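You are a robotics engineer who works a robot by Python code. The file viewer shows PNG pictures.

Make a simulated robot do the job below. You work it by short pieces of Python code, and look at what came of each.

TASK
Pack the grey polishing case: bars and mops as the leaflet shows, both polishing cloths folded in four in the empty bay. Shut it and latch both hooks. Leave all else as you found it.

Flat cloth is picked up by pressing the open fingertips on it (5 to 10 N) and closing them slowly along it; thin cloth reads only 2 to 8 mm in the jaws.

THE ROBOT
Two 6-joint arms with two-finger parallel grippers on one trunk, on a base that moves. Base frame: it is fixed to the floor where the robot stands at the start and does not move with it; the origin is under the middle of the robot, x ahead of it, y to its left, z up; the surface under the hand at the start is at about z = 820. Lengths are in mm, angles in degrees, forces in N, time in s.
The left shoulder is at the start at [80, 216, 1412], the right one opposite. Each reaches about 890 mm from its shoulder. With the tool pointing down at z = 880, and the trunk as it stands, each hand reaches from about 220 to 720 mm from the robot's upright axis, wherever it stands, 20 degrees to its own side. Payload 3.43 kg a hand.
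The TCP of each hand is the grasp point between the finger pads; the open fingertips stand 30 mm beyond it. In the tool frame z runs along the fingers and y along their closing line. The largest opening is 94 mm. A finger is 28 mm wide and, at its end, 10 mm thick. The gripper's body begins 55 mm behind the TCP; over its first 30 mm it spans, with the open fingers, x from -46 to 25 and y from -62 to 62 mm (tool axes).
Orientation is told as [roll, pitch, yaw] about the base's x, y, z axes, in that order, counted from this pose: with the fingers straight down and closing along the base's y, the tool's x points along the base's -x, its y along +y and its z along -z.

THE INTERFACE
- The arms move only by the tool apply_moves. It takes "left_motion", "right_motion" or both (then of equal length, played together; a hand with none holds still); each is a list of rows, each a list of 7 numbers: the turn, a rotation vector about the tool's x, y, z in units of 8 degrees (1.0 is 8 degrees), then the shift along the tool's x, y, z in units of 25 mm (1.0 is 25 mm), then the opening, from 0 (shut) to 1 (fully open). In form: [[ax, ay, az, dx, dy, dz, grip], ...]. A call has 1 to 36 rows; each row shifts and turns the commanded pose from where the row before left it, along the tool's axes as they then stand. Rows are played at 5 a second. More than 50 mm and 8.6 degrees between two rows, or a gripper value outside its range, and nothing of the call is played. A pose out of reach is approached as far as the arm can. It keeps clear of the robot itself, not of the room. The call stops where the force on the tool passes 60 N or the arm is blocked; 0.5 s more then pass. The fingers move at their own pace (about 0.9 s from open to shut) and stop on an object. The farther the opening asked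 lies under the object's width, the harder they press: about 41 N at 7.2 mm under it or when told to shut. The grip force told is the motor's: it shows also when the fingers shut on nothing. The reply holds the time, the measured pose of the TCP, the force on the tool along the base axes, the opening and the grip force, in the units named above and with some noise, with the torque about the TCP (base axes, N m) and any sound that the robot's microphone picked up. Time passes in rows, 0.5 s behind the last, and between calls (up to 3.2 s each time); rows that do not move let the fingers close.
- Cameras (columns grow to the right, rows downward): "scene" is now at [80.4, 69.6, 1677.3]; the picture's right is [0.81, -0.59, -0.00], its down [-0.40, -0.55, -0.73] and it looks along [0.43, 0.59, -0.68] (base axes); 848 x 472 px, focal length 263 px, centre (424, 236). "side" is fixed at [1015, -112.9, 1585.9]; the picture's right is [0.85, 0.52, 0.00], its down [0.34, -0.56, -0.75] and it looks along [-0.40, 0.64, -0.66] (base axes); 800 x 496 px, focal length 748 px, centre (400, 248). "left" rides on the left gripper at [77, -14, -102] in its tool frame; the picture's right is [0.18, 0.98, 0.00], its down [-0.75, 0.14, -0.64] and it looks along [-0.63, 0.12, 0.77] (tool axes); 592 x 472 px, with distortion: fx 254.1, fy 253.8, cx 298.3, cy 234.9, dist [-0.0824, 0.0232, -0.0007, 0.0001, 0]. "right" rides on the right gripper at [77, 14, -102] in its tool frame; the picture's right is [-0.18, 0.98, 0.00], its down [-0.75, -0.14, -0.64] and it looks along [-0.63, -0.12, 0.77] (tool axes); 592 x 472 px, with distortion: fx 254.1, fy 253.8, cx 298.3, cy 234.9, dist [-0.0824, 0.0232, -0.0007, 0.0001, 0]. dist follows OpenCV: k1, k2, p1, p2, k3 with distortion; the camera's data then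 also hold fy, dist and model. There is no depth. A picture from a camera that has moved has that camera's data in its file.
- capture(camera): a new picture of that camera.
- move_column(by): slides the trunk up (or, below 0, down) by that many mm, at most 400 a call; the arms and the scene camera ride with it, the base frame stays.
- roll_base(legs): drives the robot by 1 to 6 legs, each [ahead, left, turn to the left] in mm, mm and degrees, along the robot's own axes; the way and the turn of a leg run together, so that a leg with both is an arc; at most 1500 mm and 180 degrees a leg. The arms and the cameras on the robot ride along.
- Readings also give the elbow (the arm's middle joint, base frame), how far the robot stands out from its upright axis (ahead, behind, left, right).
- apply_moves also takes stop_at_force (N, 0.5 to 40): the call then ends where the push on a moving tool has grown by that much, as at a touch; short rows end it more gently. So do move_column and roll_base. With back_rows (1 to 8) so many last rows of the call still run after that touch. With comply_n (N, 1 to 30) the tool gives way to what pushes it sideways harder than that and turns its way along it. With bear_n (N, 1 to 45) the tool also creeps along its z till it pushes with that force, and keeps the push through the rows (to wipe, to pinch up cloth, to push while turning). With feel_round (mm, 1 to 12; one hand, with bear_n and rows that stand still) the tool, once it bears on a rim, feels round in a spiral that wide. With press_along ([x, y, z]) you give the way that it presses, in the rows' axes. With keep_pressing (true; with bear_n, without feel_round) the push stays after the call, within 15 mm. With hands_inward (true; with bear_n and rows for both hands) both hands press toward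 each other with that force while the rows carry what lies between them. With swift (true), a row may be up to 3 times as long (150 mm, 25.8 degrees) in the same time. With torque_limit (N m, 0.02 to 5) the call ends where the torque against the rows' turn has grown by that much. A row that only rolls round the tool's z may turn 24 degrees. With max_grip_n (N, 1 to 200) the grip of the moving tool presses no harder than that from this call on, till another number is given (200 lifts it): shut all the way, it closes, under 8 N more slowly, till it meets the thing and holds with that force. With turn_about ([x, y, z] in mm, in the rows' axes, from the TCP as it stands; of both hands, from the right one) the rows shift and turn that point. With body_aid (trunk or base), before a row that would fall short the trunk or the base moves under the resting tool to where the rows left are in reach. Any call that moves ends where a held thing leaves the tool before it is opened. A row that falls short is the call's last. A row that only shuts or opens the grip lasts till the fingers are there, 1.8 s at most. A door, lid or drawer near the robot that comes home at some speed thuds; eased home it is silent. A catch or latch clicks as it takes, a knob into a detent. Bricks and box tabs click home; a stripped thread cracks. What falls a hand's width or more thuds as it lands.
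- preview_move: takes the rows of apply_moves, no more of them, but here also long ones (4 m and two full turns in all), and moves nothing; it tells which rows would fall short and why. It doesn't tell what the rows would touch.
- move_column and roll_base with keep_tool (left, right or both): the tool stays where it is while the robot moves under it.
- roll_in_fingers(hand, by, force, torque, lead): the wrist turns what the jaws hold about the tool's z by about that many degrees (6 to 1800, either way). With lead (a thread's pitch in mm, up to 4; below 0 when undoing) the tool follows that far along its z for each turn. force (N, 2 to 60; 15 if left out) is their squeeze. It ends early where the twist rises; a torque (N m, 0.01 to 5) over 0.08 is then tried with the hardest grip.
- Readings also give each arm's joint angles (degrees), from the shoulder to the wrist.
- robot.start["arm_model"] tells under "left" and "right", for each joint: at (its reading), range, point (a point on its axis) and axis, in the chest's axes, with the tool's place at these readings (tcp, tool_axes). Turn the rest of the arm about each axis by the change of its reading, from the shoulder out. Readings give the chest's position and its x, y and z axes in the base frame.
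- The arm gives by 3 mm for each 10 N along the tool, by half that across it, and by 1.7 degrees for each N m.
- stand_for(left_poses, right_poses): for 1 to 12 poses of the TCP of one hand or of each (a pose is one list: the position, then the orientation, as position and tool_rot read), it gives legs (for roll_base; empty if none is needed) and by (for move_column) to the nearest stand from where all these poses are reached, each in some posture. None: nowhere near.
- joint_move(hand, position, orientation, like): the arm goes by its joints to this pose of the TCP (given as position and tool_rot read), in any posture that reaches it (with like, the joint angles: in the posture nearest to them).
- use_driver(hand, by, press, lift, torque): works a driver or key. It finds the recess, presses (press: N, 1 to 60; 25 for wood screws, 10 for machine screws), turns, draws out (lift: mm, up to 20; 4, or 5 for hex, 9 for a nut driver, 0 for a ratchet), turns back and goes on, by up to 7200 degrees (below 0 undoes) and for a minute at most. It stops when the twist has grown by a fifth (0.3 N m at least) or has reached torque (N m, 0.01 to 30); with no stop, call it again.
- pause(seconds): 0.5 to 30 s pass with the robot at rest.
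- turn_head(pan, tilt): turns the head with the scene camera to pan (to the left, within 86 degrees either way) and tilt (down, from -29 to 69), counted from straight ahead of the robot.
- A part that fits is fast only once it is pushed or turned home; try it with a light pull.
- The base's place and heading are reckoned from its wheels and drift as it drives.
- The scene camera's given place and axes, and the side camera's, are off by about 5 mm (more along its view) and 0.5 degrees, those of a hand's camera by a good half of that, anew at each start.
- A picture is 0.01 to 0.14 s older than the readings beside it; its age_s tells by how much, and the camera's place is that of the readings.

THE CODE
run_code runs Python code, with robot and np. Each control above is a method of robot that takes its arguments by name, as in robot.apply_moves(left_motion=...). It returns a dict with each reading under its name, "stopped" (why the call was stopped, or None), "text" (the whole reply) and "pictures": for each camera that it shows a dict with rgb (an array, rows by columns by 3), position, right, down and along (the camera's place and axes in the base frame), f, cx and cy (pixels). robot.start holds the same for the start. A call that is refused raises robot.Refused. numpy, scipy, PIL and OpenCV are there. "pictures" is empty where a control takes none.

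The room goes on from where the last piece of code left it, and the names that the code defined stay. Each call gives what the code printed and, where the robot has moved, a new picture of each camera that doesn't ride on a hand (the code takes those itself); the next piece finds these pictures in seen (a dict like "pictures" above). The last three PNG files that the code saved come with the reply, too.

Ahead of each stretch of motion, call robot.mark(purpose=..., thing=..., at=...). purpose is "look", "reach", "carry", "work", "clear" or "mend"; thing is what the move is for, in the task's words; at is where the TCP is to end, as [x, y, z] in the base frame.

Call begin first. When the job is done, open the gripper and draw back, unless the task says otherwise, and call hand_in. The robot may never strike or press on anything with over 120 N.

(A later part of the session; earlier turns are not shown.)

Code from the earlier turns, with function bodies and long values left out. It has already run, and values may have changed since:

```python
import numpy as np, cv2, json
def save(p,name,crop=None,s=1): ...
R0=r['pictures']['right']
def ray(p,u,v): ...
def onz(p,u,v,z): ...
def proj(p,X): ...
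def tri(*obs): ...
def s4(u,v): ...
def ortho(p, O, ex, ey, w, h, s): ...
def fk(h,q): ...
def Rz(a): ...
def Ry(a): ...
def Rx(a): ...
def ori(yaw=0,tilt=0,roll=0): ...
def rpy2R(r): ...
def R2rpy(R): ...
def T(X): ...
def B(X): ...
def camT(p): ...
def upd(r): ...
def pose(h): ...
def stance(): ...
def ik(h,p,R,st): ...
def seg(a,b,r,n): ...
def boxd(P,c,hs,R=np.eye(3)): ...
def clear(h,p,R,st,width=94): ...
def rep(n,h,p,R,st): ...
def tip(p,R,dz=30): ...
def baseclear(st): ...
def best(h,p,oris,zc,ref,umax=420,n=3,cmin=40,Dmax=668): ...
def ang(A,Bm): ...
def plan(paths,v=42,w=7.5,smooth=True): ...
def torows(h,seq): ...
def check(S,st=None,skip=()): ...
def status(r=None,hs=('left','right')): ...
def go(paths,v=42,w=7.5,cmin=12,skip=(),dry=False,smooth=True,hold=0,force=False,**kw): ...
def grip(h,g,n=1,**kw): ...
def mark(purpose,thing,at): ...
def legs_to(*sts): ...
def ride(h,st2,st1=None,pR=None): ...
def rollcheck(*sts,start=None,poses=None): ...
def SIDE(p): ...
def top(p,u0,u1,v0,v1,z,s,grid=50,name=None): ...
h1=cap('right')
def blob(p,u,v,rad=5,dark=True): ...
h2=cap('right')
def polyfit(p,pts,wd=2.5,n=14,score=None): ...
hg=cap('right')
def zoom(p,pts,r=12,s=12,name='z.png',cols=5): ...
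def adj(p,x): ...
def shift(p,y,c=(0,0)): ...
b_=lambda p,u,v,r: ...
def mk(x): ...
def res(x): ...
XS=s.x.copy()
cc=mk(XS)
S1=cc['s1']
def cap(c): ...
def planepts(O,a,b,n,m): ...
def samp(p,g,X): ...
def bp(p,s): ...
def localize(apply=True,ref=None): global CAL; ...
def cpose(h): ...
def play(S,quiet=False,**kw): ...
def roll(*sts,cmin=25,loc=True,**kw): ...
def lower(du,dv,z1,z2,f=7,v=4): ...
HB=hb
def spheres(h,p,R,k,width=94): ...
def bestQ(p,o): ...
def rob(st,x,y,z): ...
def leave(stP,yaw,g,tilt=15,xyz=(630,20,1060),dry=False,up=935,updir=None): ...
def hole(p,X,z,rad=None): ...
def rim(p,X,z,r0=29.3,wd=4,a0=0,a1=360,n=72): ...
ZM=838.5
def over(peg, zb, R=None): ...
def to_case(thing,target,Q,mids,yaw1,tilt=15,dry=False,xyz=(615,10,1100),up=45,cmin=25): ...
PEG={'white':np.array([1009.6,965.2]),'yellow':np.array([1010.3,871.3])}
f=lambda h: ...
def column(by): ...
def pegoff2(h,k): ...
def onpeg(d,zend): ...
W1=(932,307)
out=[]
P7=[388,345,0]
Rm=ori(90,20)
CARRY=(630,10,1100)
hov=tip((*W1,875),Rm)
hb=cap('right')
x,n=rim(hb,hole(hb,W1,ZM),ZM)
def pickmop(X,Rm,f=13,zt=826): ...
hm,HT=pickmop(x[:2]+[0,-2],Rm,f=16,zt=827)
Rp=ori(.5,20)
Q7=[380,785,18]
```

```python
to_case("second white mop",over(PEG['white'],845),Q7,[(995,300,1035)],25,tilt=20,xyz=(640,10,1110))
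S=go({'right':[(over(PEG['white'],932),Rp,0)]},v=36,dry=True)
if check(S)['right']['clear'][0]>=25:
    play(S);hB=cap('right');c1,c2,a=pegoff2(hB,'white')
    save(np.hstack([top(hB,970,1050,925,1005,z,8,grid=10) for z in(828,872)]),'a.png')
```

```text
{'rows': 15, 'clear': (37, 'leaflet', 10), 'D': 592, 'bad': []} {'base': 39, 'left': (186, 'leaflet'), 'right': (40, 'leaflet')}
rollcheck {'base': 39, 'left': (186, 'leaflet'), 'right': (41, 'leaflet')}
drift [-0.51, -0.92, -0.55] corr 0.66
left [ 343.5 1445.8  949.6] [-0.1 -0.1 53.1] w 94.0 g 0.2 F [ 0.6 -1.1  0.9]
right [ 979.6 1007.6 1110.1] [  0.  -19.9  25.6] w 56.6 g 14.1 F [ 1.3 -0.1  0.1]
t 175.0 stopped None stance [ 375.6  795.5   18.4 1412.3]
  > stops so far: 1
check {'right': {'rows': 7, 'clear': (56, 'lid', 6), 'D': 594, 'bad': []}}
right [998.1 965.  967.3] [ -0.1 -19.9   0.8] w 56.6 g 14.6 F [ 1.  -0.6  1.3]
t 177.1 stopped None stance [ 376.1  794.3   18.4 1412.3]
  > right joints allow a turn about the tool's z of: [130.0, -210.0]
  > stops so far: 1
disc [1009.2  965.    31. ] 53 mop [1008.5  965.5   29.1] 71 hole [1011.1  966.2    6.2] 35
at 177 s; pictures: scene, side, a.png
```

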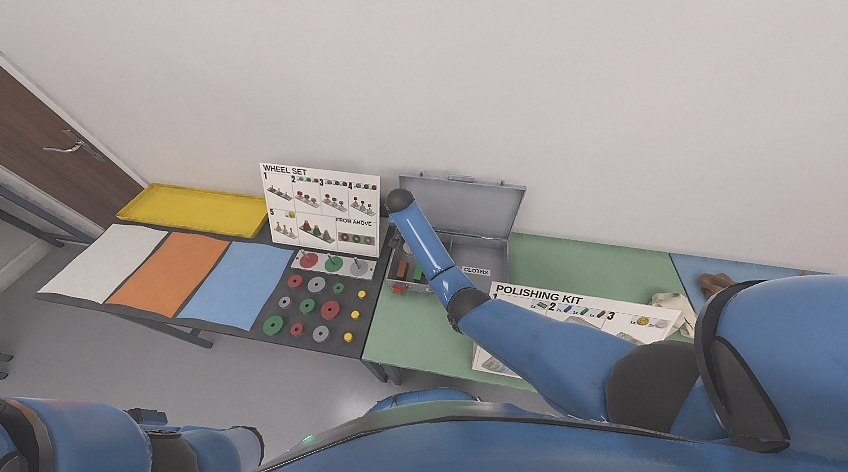

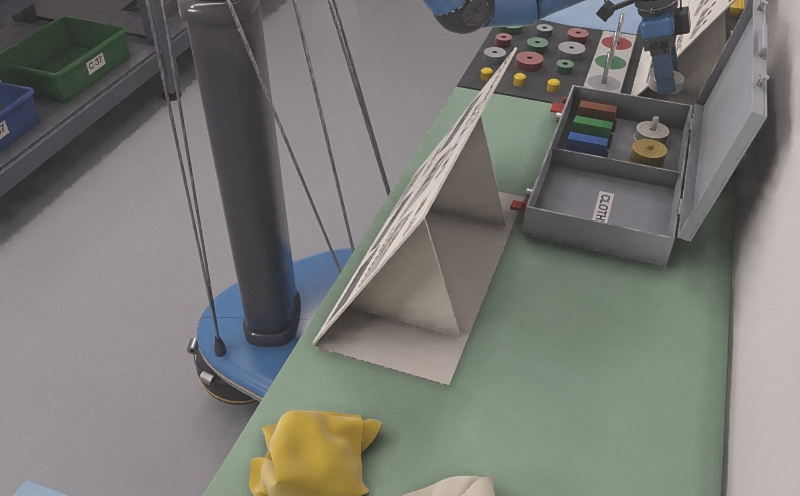

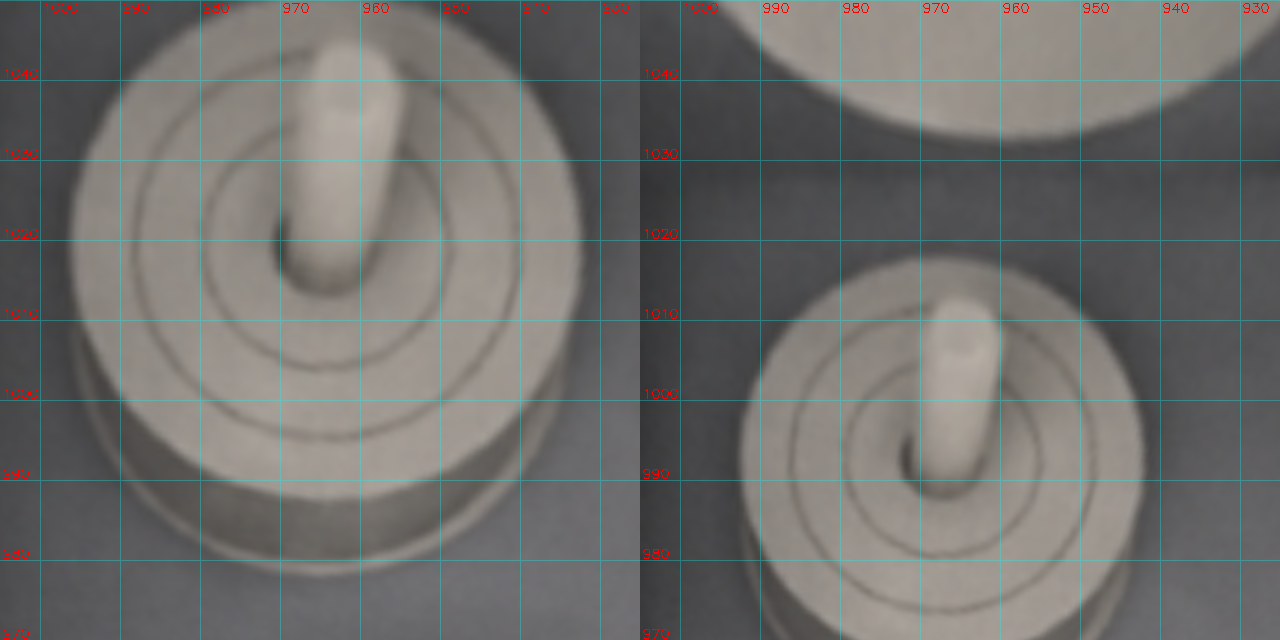

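```python
r=onpeg((-1.8,-1.2),843.5)
save(np.hstack([top(HB,790,1010,-10,200,850,3.5),top(h1,790,1010,-10,200,850,3.5)]),'b.png')
a=cv2.resize(cap('side')['rgb'][395:496,235:395],None,fx=5,fy=5,interpolation=cv2.INTER_CUBIC);b=cv2.resize(R0['rgb'][155:256,400:520],None,fx=5,fy=5,interpolation=cv2.INTER_CUBIC)
save(np.hstack([a,b]),'c.png')
```

```text
right [997.1 964.1 902. ] [ -0.2 -20.4   0.7] w 56.6 g 14.5 F [ 4.  -1.2 -1.2]
t 180.1 stopped stopped in row 6 (right hand): the force on the tool changed by as much as was asked; the commanded pose now lies on the row's line, as far along as the tool got stance [ 376.6  794.1   18.4 1412.3]
  > right joints allow a turn about the tool's z of: [130.0, -210.0]
  > stops so far: 1
  > stopped in row 6 (right hand): the force on the tool changed by as much as was asked; the commanded pose now lies on the row's line, as far along as the tool got
underside at 867.0638736121913
at 180 s; pictures: scene, side, a.png, b.png, c.png
```

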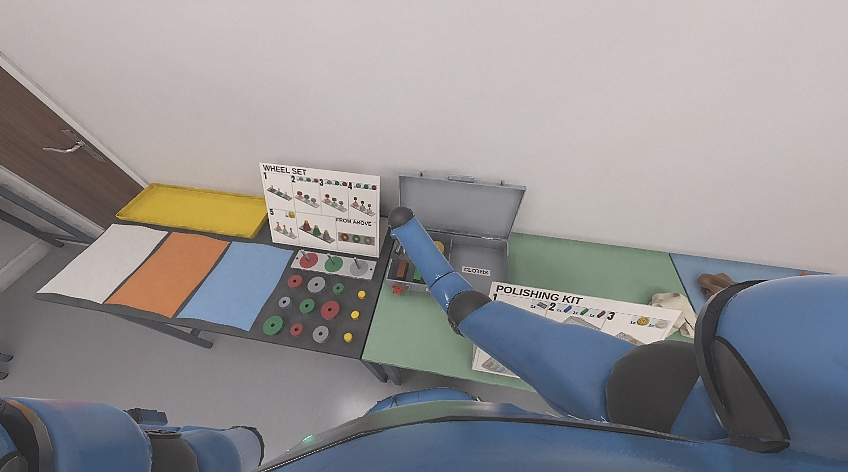

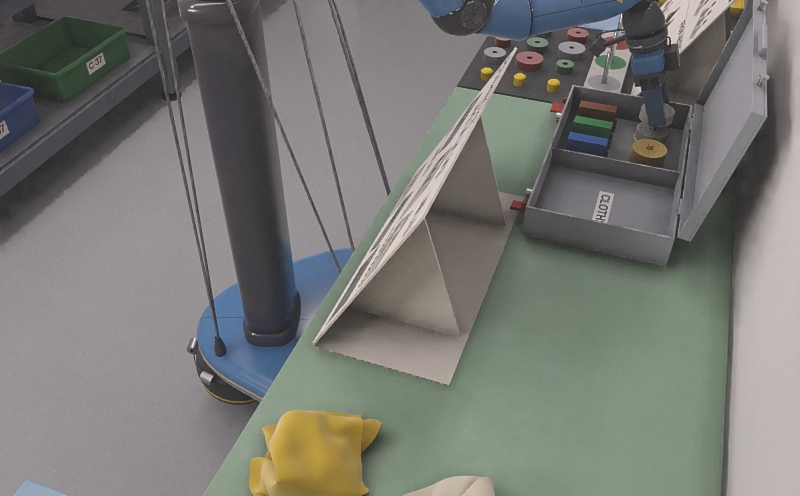

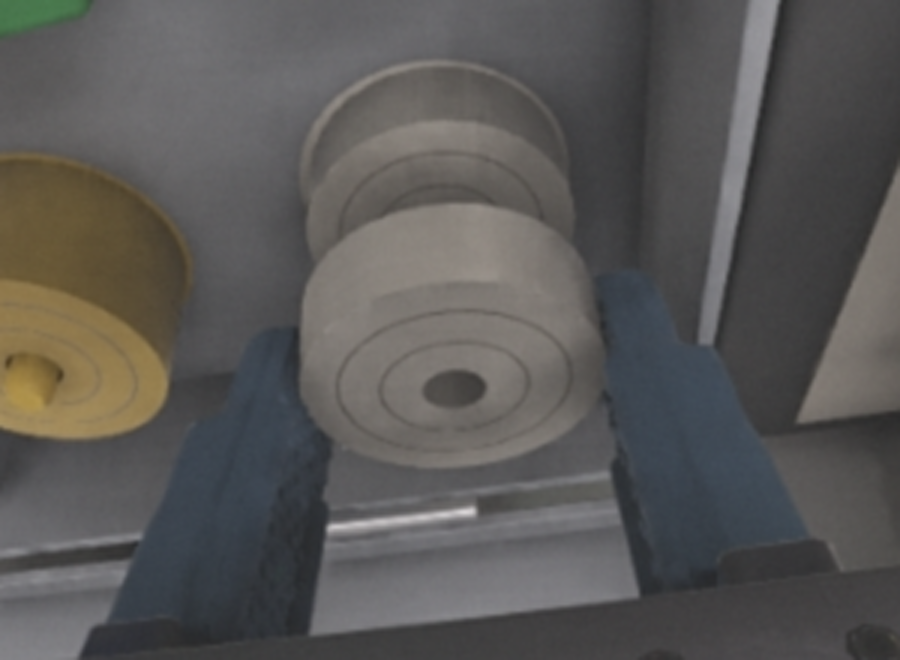

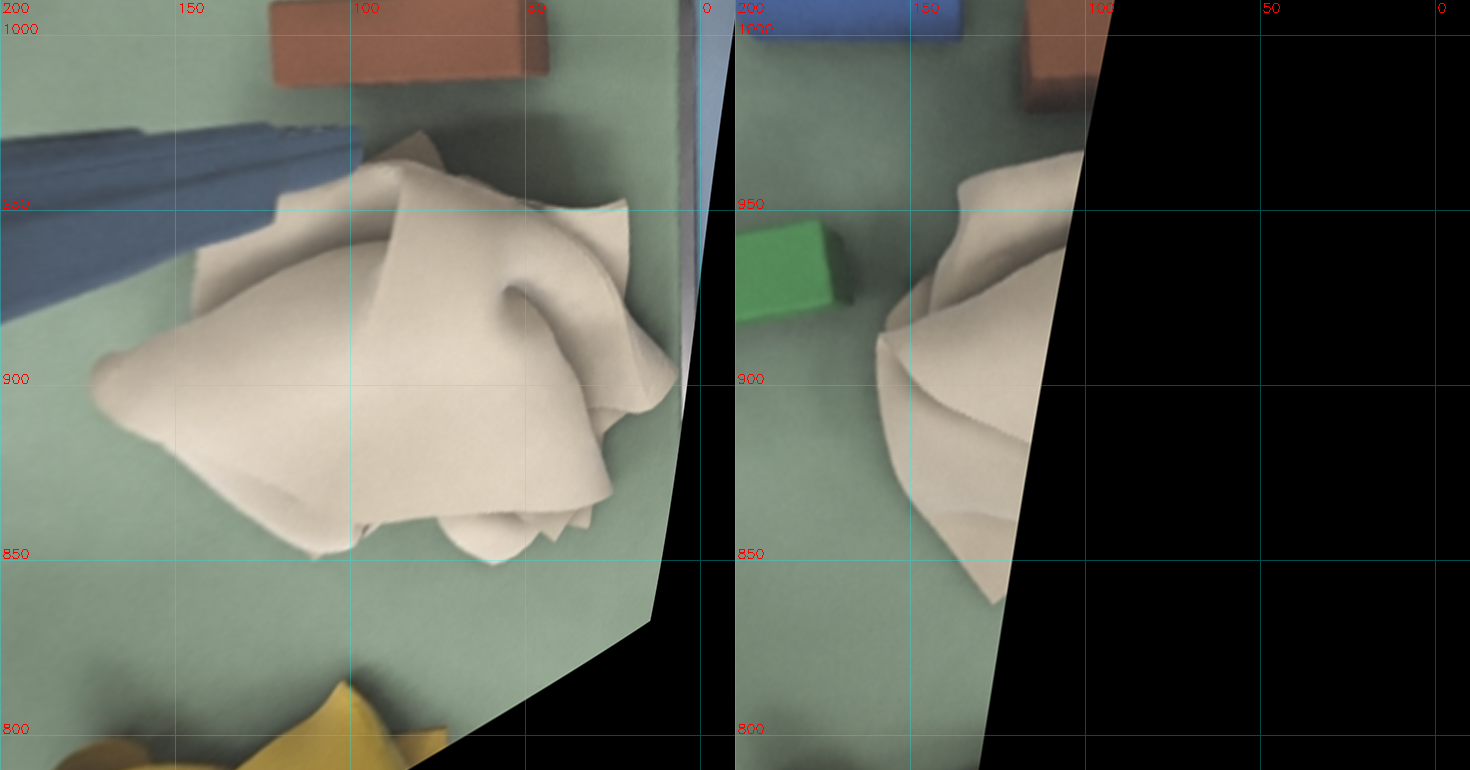

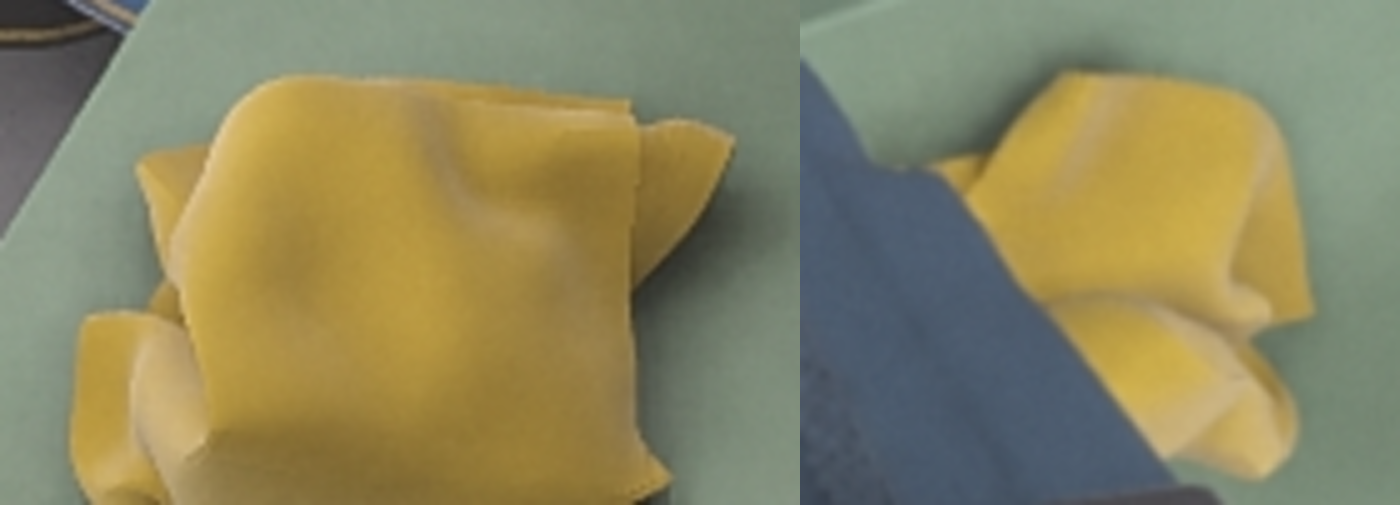

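```python
h_=cap('right');c1,c2,a=pegoff2(h_,'white')
print(rim(h_,PEG['white'],846,r0=29.3,wd=3,a0=110,a1=250))
p,R=pose('right');print(rim(h_,a,(p+R@HT)[2]-18.5,a0=120,a1=240,wd=2.5))
save(cap('side'),'a.png',(610,70,700,170),9)
```

```text
disc [1010.5  966.    31.2] 60 mop [1008.   965.2   29.1] 60 hole [1010.1  965.1    6.2] 35
(array([1008.1,  965.2,   29.1]), 69)
(array([1009.9,  965.1,   29.4]), 72)
at 180 s; pictures: a.png
```

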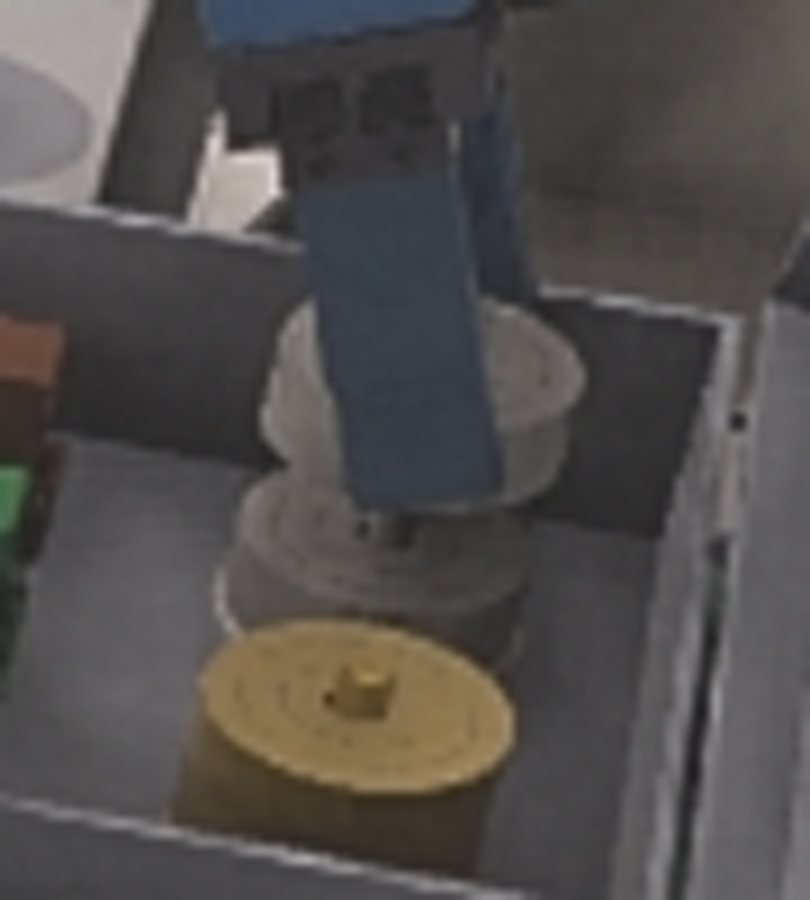

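```python
c,R=cpose('right')
r=go({'right':[((c[0]+.2,c[1]+.7,c[2]-23.3),R,0)]},v=5,stop_at_force=8)
p,R=pose('right');print('underside at',(p+R@HT)[2]-18.5)
h_=cap('right');save(h_,'a.png',(150,80,450,300),3)
```

```text
right [997.1 964.1 880. ] [ -0.1 -20.3   0.5] w 56.6 g 14.4 F [ 5.9 -4.4  2.8]
t 181.8 stopped None stance [ 376.5  793.6   18.4 1412.3]
  > right joints allow a turn about the tool's z of: [130.0, -210.0]
  > stops so far: 1
underside at 845.041351673078
at 182 s; pictures: scene, side, a.png
```

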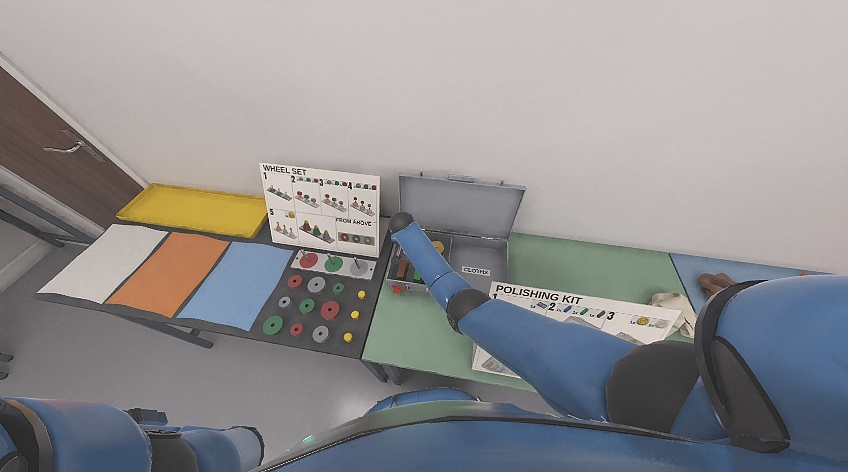

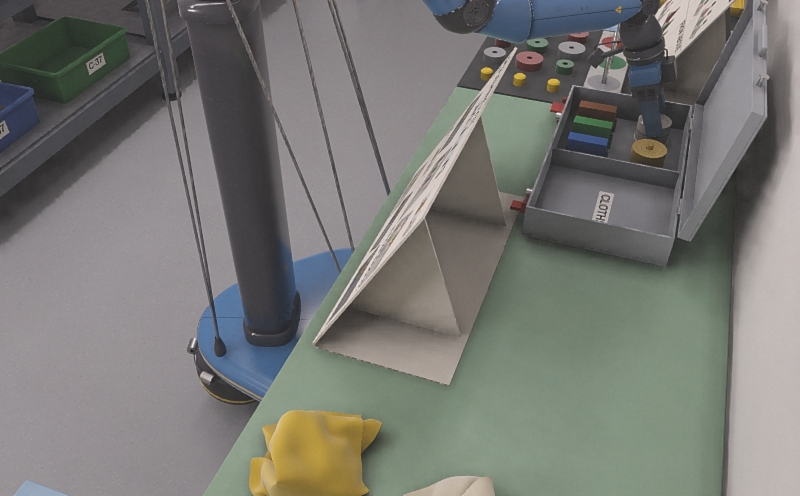

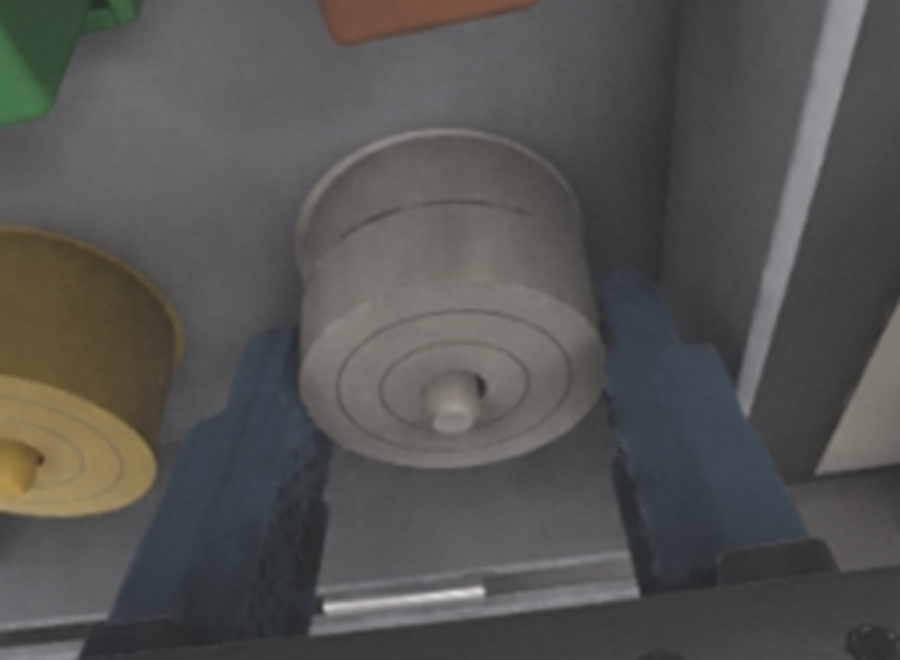

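```python
P8=[150,390,0];CARRY=(620,-60,1175)
assert leave(P8,70,.6,tilt=28,xyz=CARRY,dry=True,up=950)
mark("clear","second white mop",rob(stance(),*CARRY))
grip('right',.68)
leave(P8,70,.6,tilt=28,xyz=CARRY,up=950)
hk=cap('right');save(hk,'b.png',None,2)
mark("reach","yellow polishing cloth",(750,195,865))
r=roll(P8)
S=go({'right':[((745,170,1110),ori(80,12),.6),((735,135,1000),ori(95,0),.6)]},dry=True)
c=check(S)['right']
if not c['bad'] and c['clear'][0]>=25:
    play(S);hy=cap('right');save(hy,'a.png',None,2.5)
```

```text
{'rows': 13, 'clear': (22, 'leaflet', 11), 'D': 630, 'bad': [(12, [-9.0, 37.0, 0.0, 101.0, 20.0, -115.0, -30.0])]} {'base': 40, 'left': (385, 'leaflet'), 'right': (22, 'leaflet')}
Traceback (most recent call last):
  File "code57", line 3, in <module>
    assert leave(P8,70,.6,tilt=28,xyz=CARRY,dry=True,up=950)
           ~~~~~^^^^^^^^^^^^^^^^^^^^^^^^^^^^^^^^^^^^^^^^^^^^
AssertionError
at 182 s; pictures: none, as the robot has not moved
```

```python
P8=[150,390,0]
for xyz,yaw,t in [((640,0,1170),50,28),((650,-20,1180),50,30),((650,0,1170),60,25)]:
    print(xyz,leave(P8,yaw,.6,tilt=t,xyz=xyz,dry=True,up=950))
```

```text
{'rows': 11, 'clear': (45, 'lid', 0), 'D': 631, 'bad': []} {'base': 40, 'left': (385, 'leaflet'), 'right': (50, 'leaflet')}
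(640, 0, 1170) True
{'rows': 11, 'clear': (44, 'leaflet', 8), 'D': 631, 'bad': []} {'base': 40, 'left': (385, 'leaflet'), 'right': (44, 'leaflet')}
(650, -20, 1180) True
{'rows': 12, 'clear': (45, 'lid', 0), 'D': 630, 'bad': []} {'base': 40, 'left': (385, 'leaflet'), 'right': (51, 'leaflet')}
(650, 0, 1170) True
at 182 s; pictures: none, as the robot has not moved
```

```python
CARRY=(650,0,1170)
mark("clear","second white mop",rob(stance(),*CARRY))
grip('right',.68)
leave(P8,60,.6,tilt=25,xyz=CARRY,up=950)
mark("reach","yellow polishing cloth",(750,195,865))
r=roll(P8)
S=go({'right':[((765,190,1150),ori(70,18),.6),((735,135,1000),ori(95,0),.6)]},dry=True)
c=check(S)['right']
if not c['bad'] and c['clear'][0]>=25:
    play(S);hy=cap('right');save(hy,'a.png',None,2.5)
```

```text
right [997.4 964.1 880.2] [ -0.1 -20.3   0.5] w 63.6 g 0.1 F [ 1.8 -0.1 -0.3]
t 183.4 stopped None stance [ 375.9  794.3   18.4 1412.3]
  > right joints allow a turn about the tool's z of: [130.0, -210.0]
  > stops so far: 1
{'rows': 12, 'clear': (45, 'lid', 0), 'D': 630, 'bad': []} {'base': 40, 'left': (385, 'leaflet'), 'right': (50, 'leaflet')}
rollcheck {'base': 40, 'left': (385, 'leaflet'), 'right': (51, 'leaflet')}
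drift [4.17, 3.12, 0.32] corr 0.91
left [ 320.8 1000.9  950.9] [-0.1 -0.2 35.8] w 94.0 g 0.0 F [-0.  -0.2  0.3]
right [ 808.3  380.6 1170.8] [  0.4 -25.1  42.1] w 56.6 g 0.0 F [ 0.8 -1.3 -0.7]
t 189.9 stopped None stance [ 157.6  369.6    1.  1412.3]
  > stops so far: 1
check {'right': {'rows': 11, 'clear': (47, 'leaflet', 2), 'D': 536, 'bad': [(2, [-8.0, 39.0, 0.0, 95.0, 17.0, -117.0, -34.0]), (3, [-4.0, 38.0, 0.0, 97.0, 19.0, -121.0, -43.0]), (4, [0.0, 38.0, 0.0, 97.0, 21.0, -124.0, -51.0])]}}
at 190 s; pictures: scene, side
```

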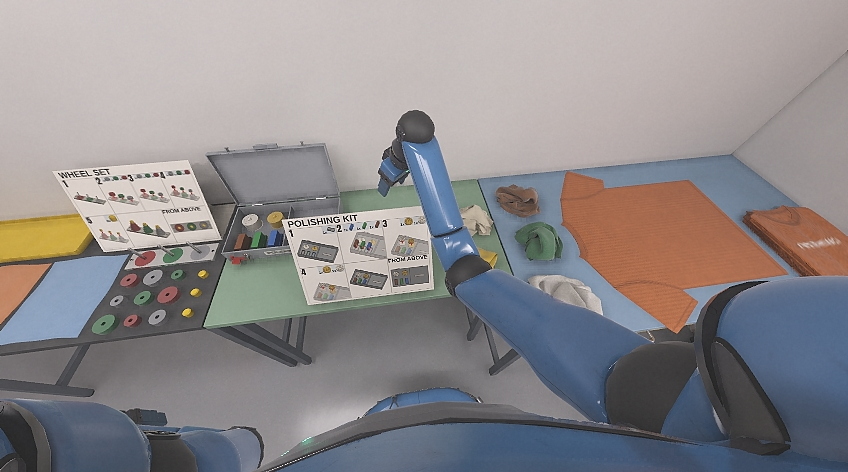

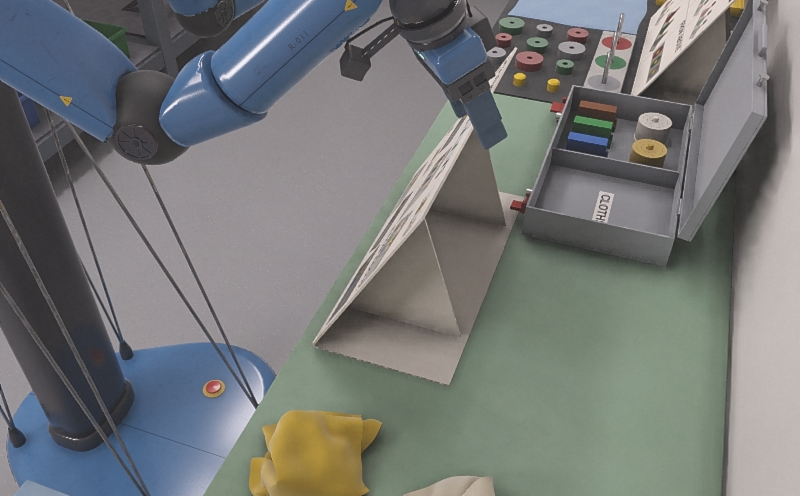

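```python
S=go({'right':[((790,200,1130),ori(50,25),.6),((735,135,1000),ori(95,0),.6)]},dry=True)
c=check(S)['right']
if not c['bad'] and c['clear'][0]>=25:
    play(S);hy=cap('right');save(hy,'a.png',None,2.5)
    d=cap('side');save(d,'b.png',(235,395,395,496),8)
```

```text
check {'right': {'rows': 14, 'clear': (28, 'leaflet', 3), 'D': 536, 'bad': [(6, [4.0, 33.0, 0.0, 96.0, 19.0, -116.0, -51.0]), (7, [4.0, 32.0, 0.0, 95.0, 17.0, -117.0, -58.0]), (8, [4.0, 31.0, 0.0, 94.0, 14.0, -118.0, -66.0])]}}
at 190 s; pictures: none, as the robot has not moved
```

```python
for wp in [[((810,230,1150),ori(45,25),.6),((770,150,1030),ori(65,14),.6),((740,135,970),ori(95,0),.6)],
           [((820,240,1150),ori(45,25),.6),((790,160,1030),ori(60,14),.6),((745,140,965),ori(95,0),.6)]]:
    S=plan({'right':wp});c=check(S)['right'];print(c)
    if not c['bad'] and c['clear'][0]>=25:
        play(S);hy=cap('right');save(hy,'a.png',None,2.5)
        d=cap('side');save(d,'b.png',(235,395,395,496),8);break
```

```text
{'rows': 14, 'clear': (31, 'leaflet', 4), 'D': 553, 'bad': []}
right [740.5 135.1 969.8] [-0.1 -0.1 95.1] w 56.6 g 0.1 F [0.5 1.3 0.3]
t 193.0 stopped None stance [ 158.4  370.9    1.  1412.3]
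  > right joints allow a turn about the tool's z of: [270.0, -70.0]
  > stops so far: 1
at 193 s; pictures: scene, side, a.png, b.png
```

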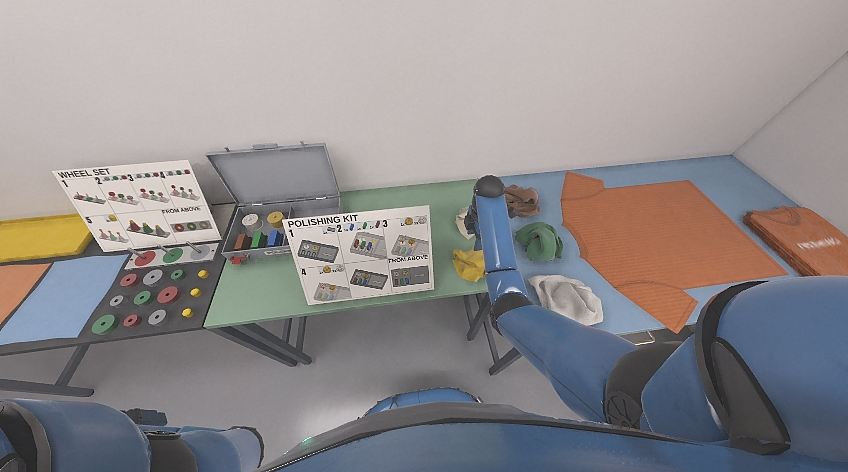

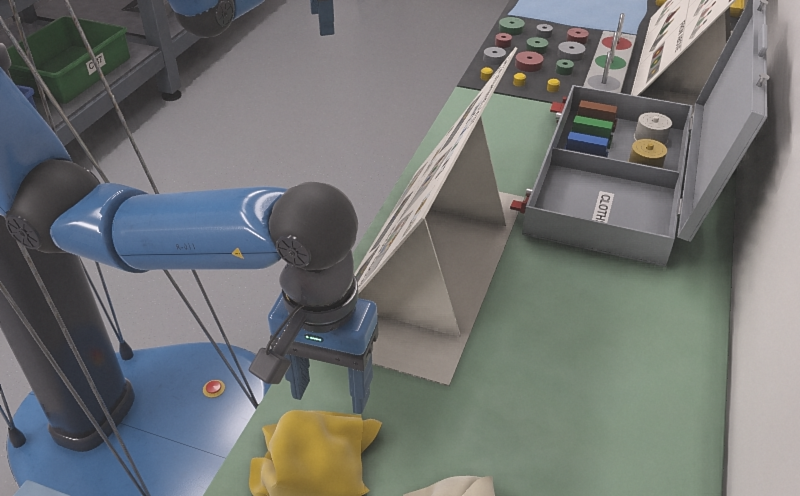

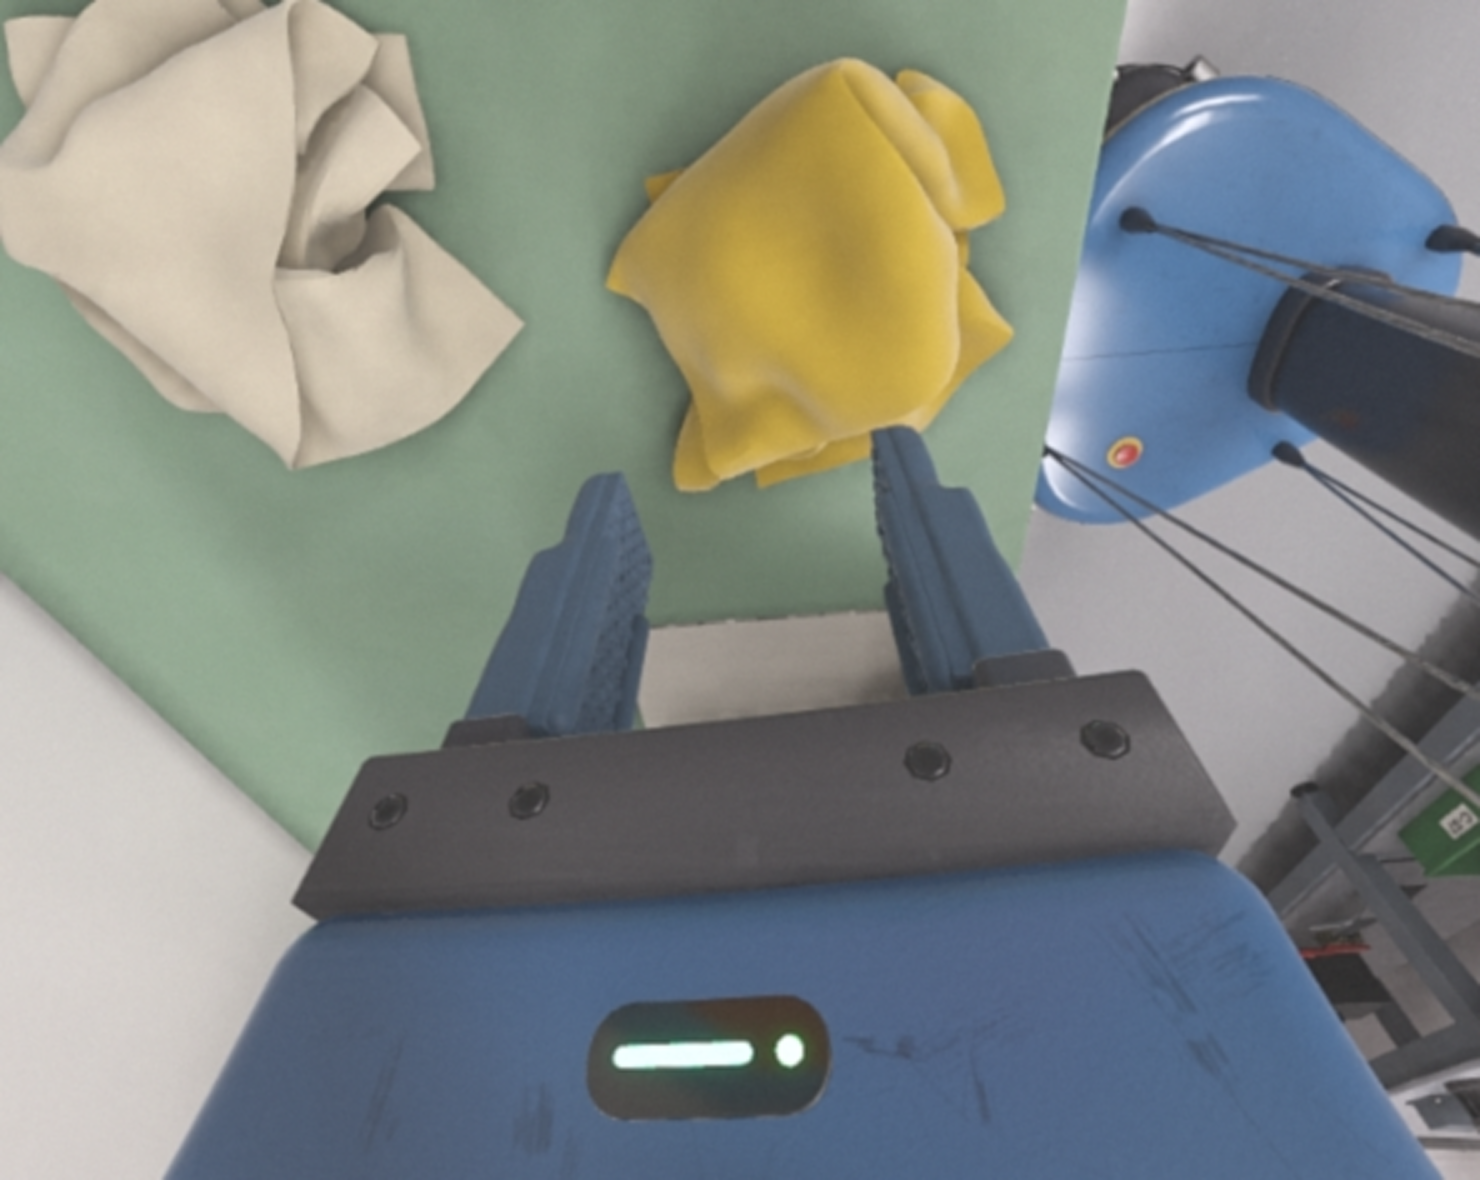

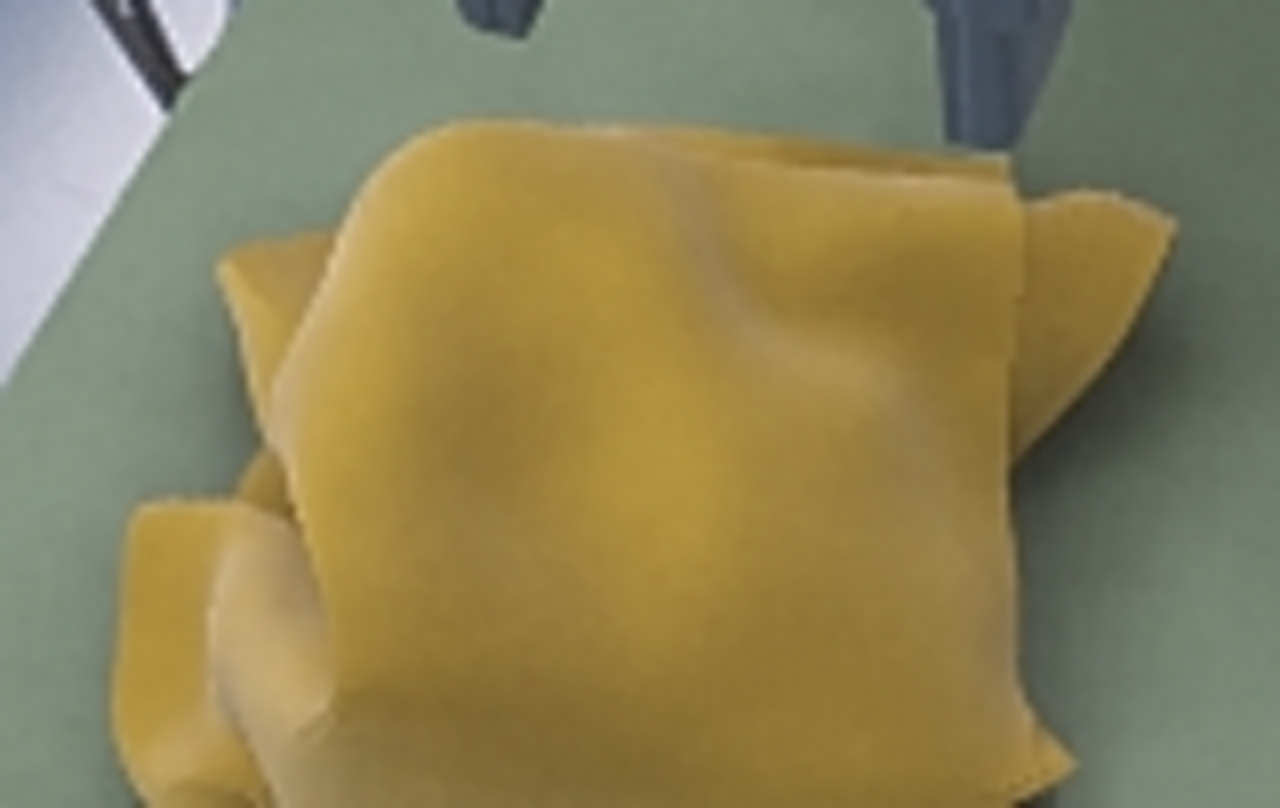

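```python
H=lambda x,y:(hy,(x+.5)/2.5-.5,(y+.5)/2.5-.5)
Dd=lambda x,y:(d,235+(x+.5)/8-.5,395+(y+.5)/8-.5)
R0T=SIDE(R0);R0T=shift(R0T,XS[12:15])
print('a',tri(H(760,486),Dd(1008,156),(h2,527.5,157.5),(h1,489.5,96.5)))
print('top fold',tri(H(722,478),Dd(1018,190)))
print('b',tri(H(1013,332),Dd(218,268)))
print('c',onz(*H(647,181),823),'d',tri(H(608,287),Dd(1076,765)))
print('cream corner',tri(H(523,323),(h2,462.5,29.5)),onz(*H(523,323),823))
print('cream far',tri(H(7,19),(HB,363,52)))
def crop(p,X,r,s=None,n=480):
    uv=proj(p,X)[0];rr=r*p['f']/((np.array(X)-p['position'])@p['along']);s=n/2/rr
    M=np.array([[1/s,0,uv[0]-rr],[0,1/s,uv[1]-rr]]);t=cv2.warpAffine(p['rgb'],M,(n,n),flags=cv2.INTER_CUBIC|cv2.WARP_INVERSE_MAP).astype('f4')
    t=t+1.0*(t-cv2.GaussianBlur(t,(0,0),2*s));return np.clip(t,0,255).astype('u1')
X=(740,190,835)
save(np.vstack([np.hstack([crop(p,X,70) for p in(hy,h1,h2)]),np.hstack([crop(p,X,70) for p in(hg,HB,R0T)])]),'a.png')
X=(690,120,835)
save(np.hstack([crop(p,X,90) for p in(hy,d,S1)]),'b.png')
save(np.hstack([crop(p,(730,130,835),110) for p in(cc['A'],cc['B'],cap('scene'))]),'c.png')
```

```text
a (array([742.7, 205.8, 825.9]), [1.247581643064747, 0.5683817812642742, 0.7957495601962286, 0.714230583110368])
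top fold (array([756.1, 179.5, 858.9]), [0.28505849783837683, 0.28505849783846315])
b (array([640.3, 143.6, 828.7]), [0.846522984164061, 0.846522984163897])
c [771.3  82.2 823. ] d (array([791.4, 114. , 826. ]), [0.30856550924005666, 0.3085655092400433])
cream corner (array([828. , 125. , 822.8]), [0.7431894993562649, 0.7431894993563478]) [828.1 124.2 823. ]
cream far (array([948.7,  21.8, 832.5]), [0.8942707333694863, 0.8942707333694823])
at 193 s; pictures: a.png, b.png, c.png
```

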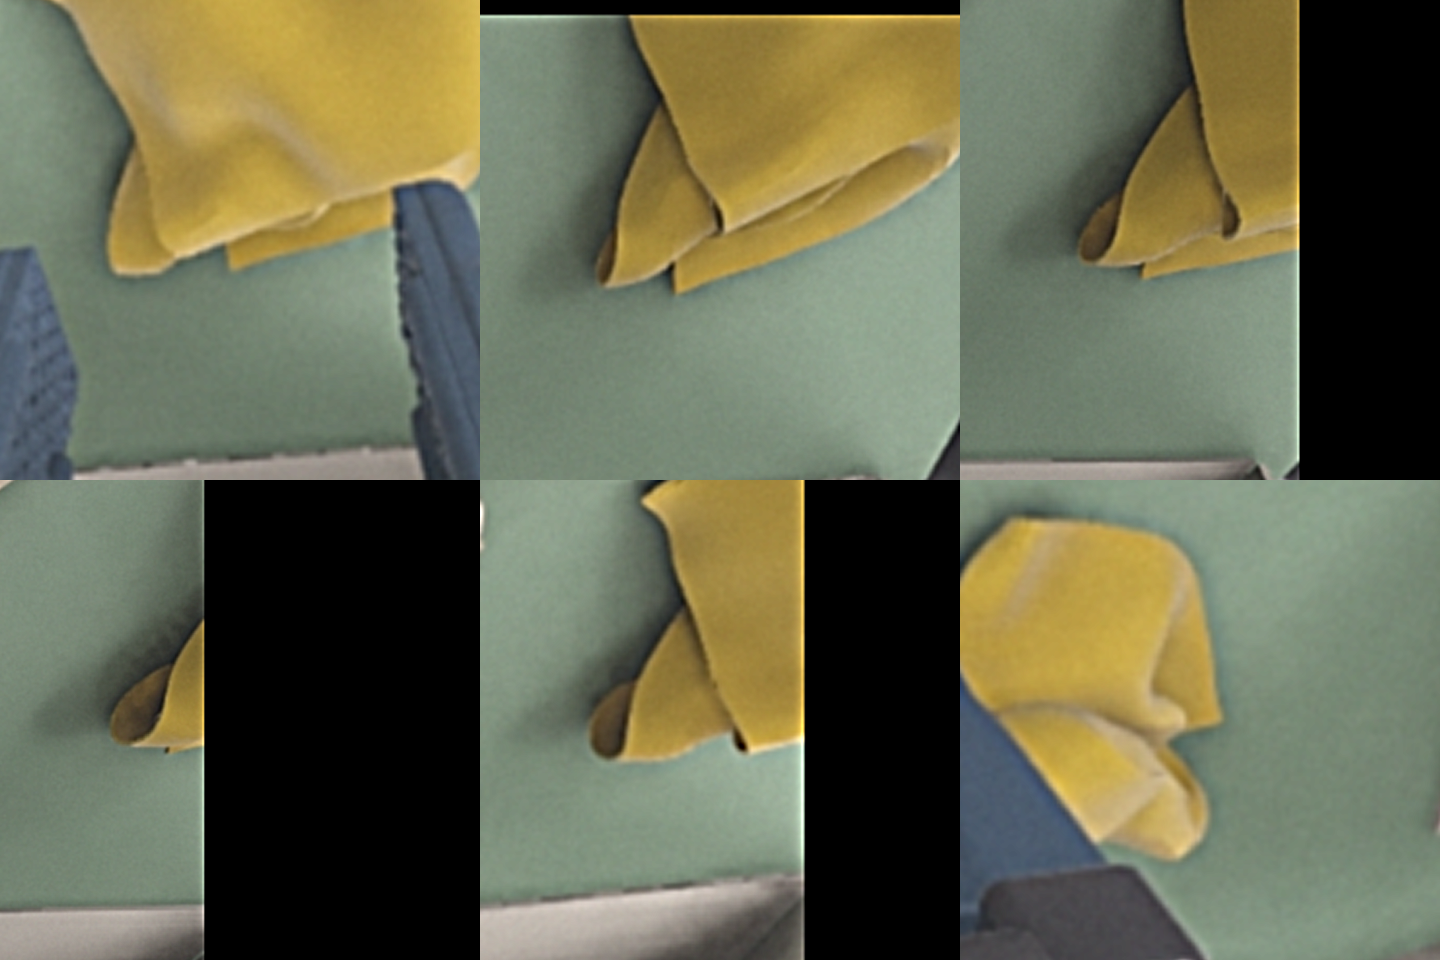

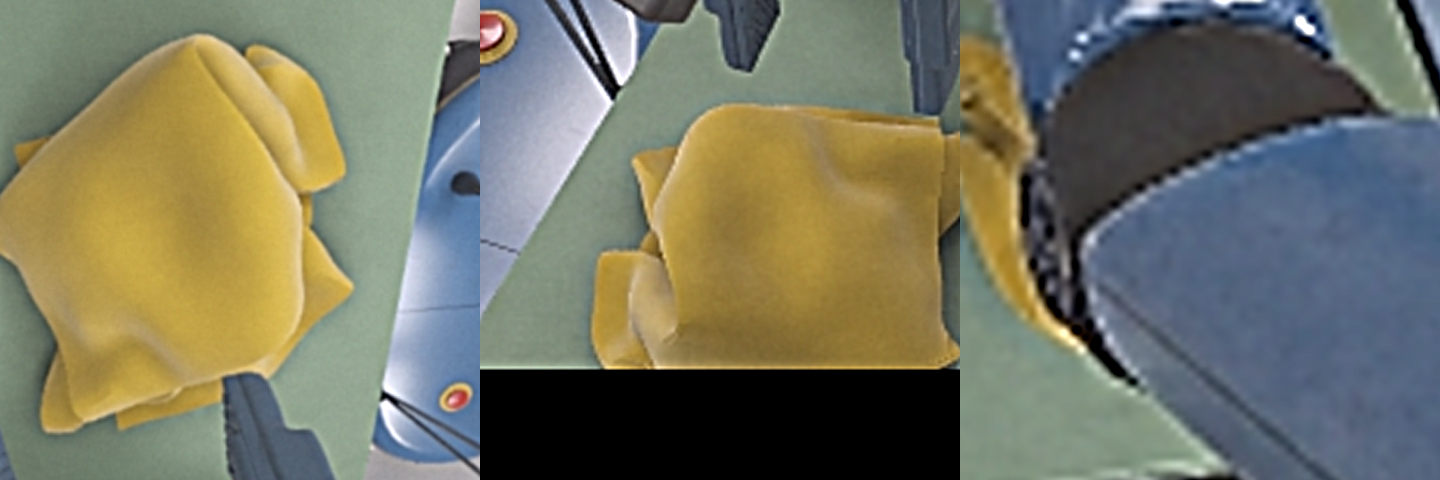

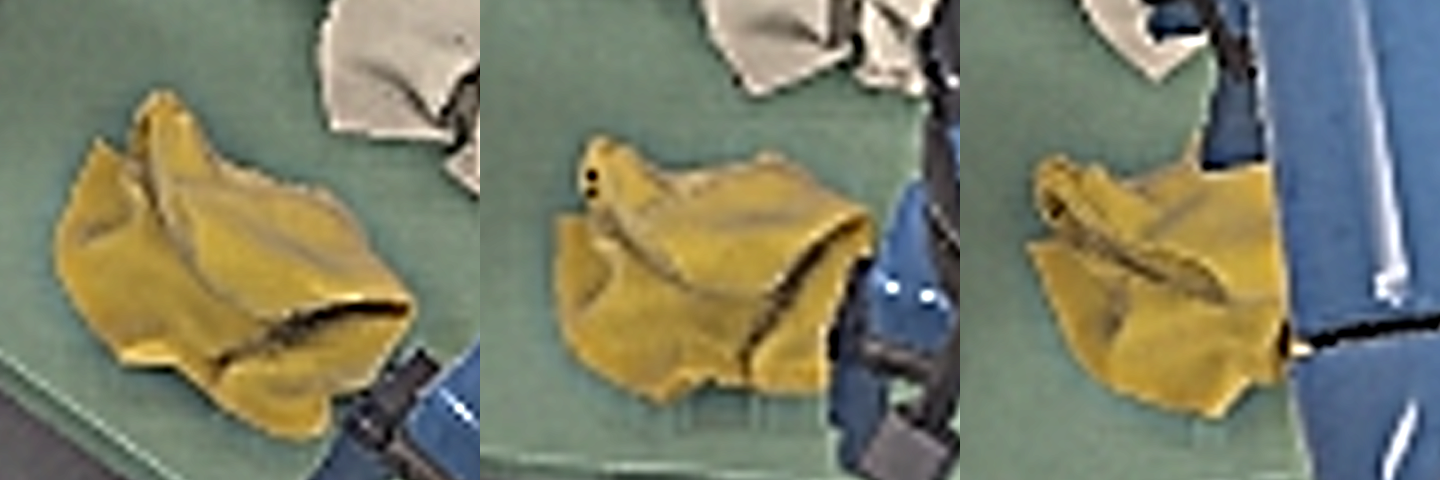

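```python
X=(780,110,828)
save(np.hstack([crop(p,X,55,n=520) for p in(hy,HB,h2)]),'a.png')
print('c',tri(H(647,181),(HB,584,112)))
save(HB,'b.png',(500,90,592,250),7)
save(hy,'c.png',(225,10,425,210),6)
```

```text
c (array([771.5,  82.7, 821.8]), [0.40882265898330283, 0.4088226589832841])
at 193 s; pictures: a.png, b.png, c.png
```

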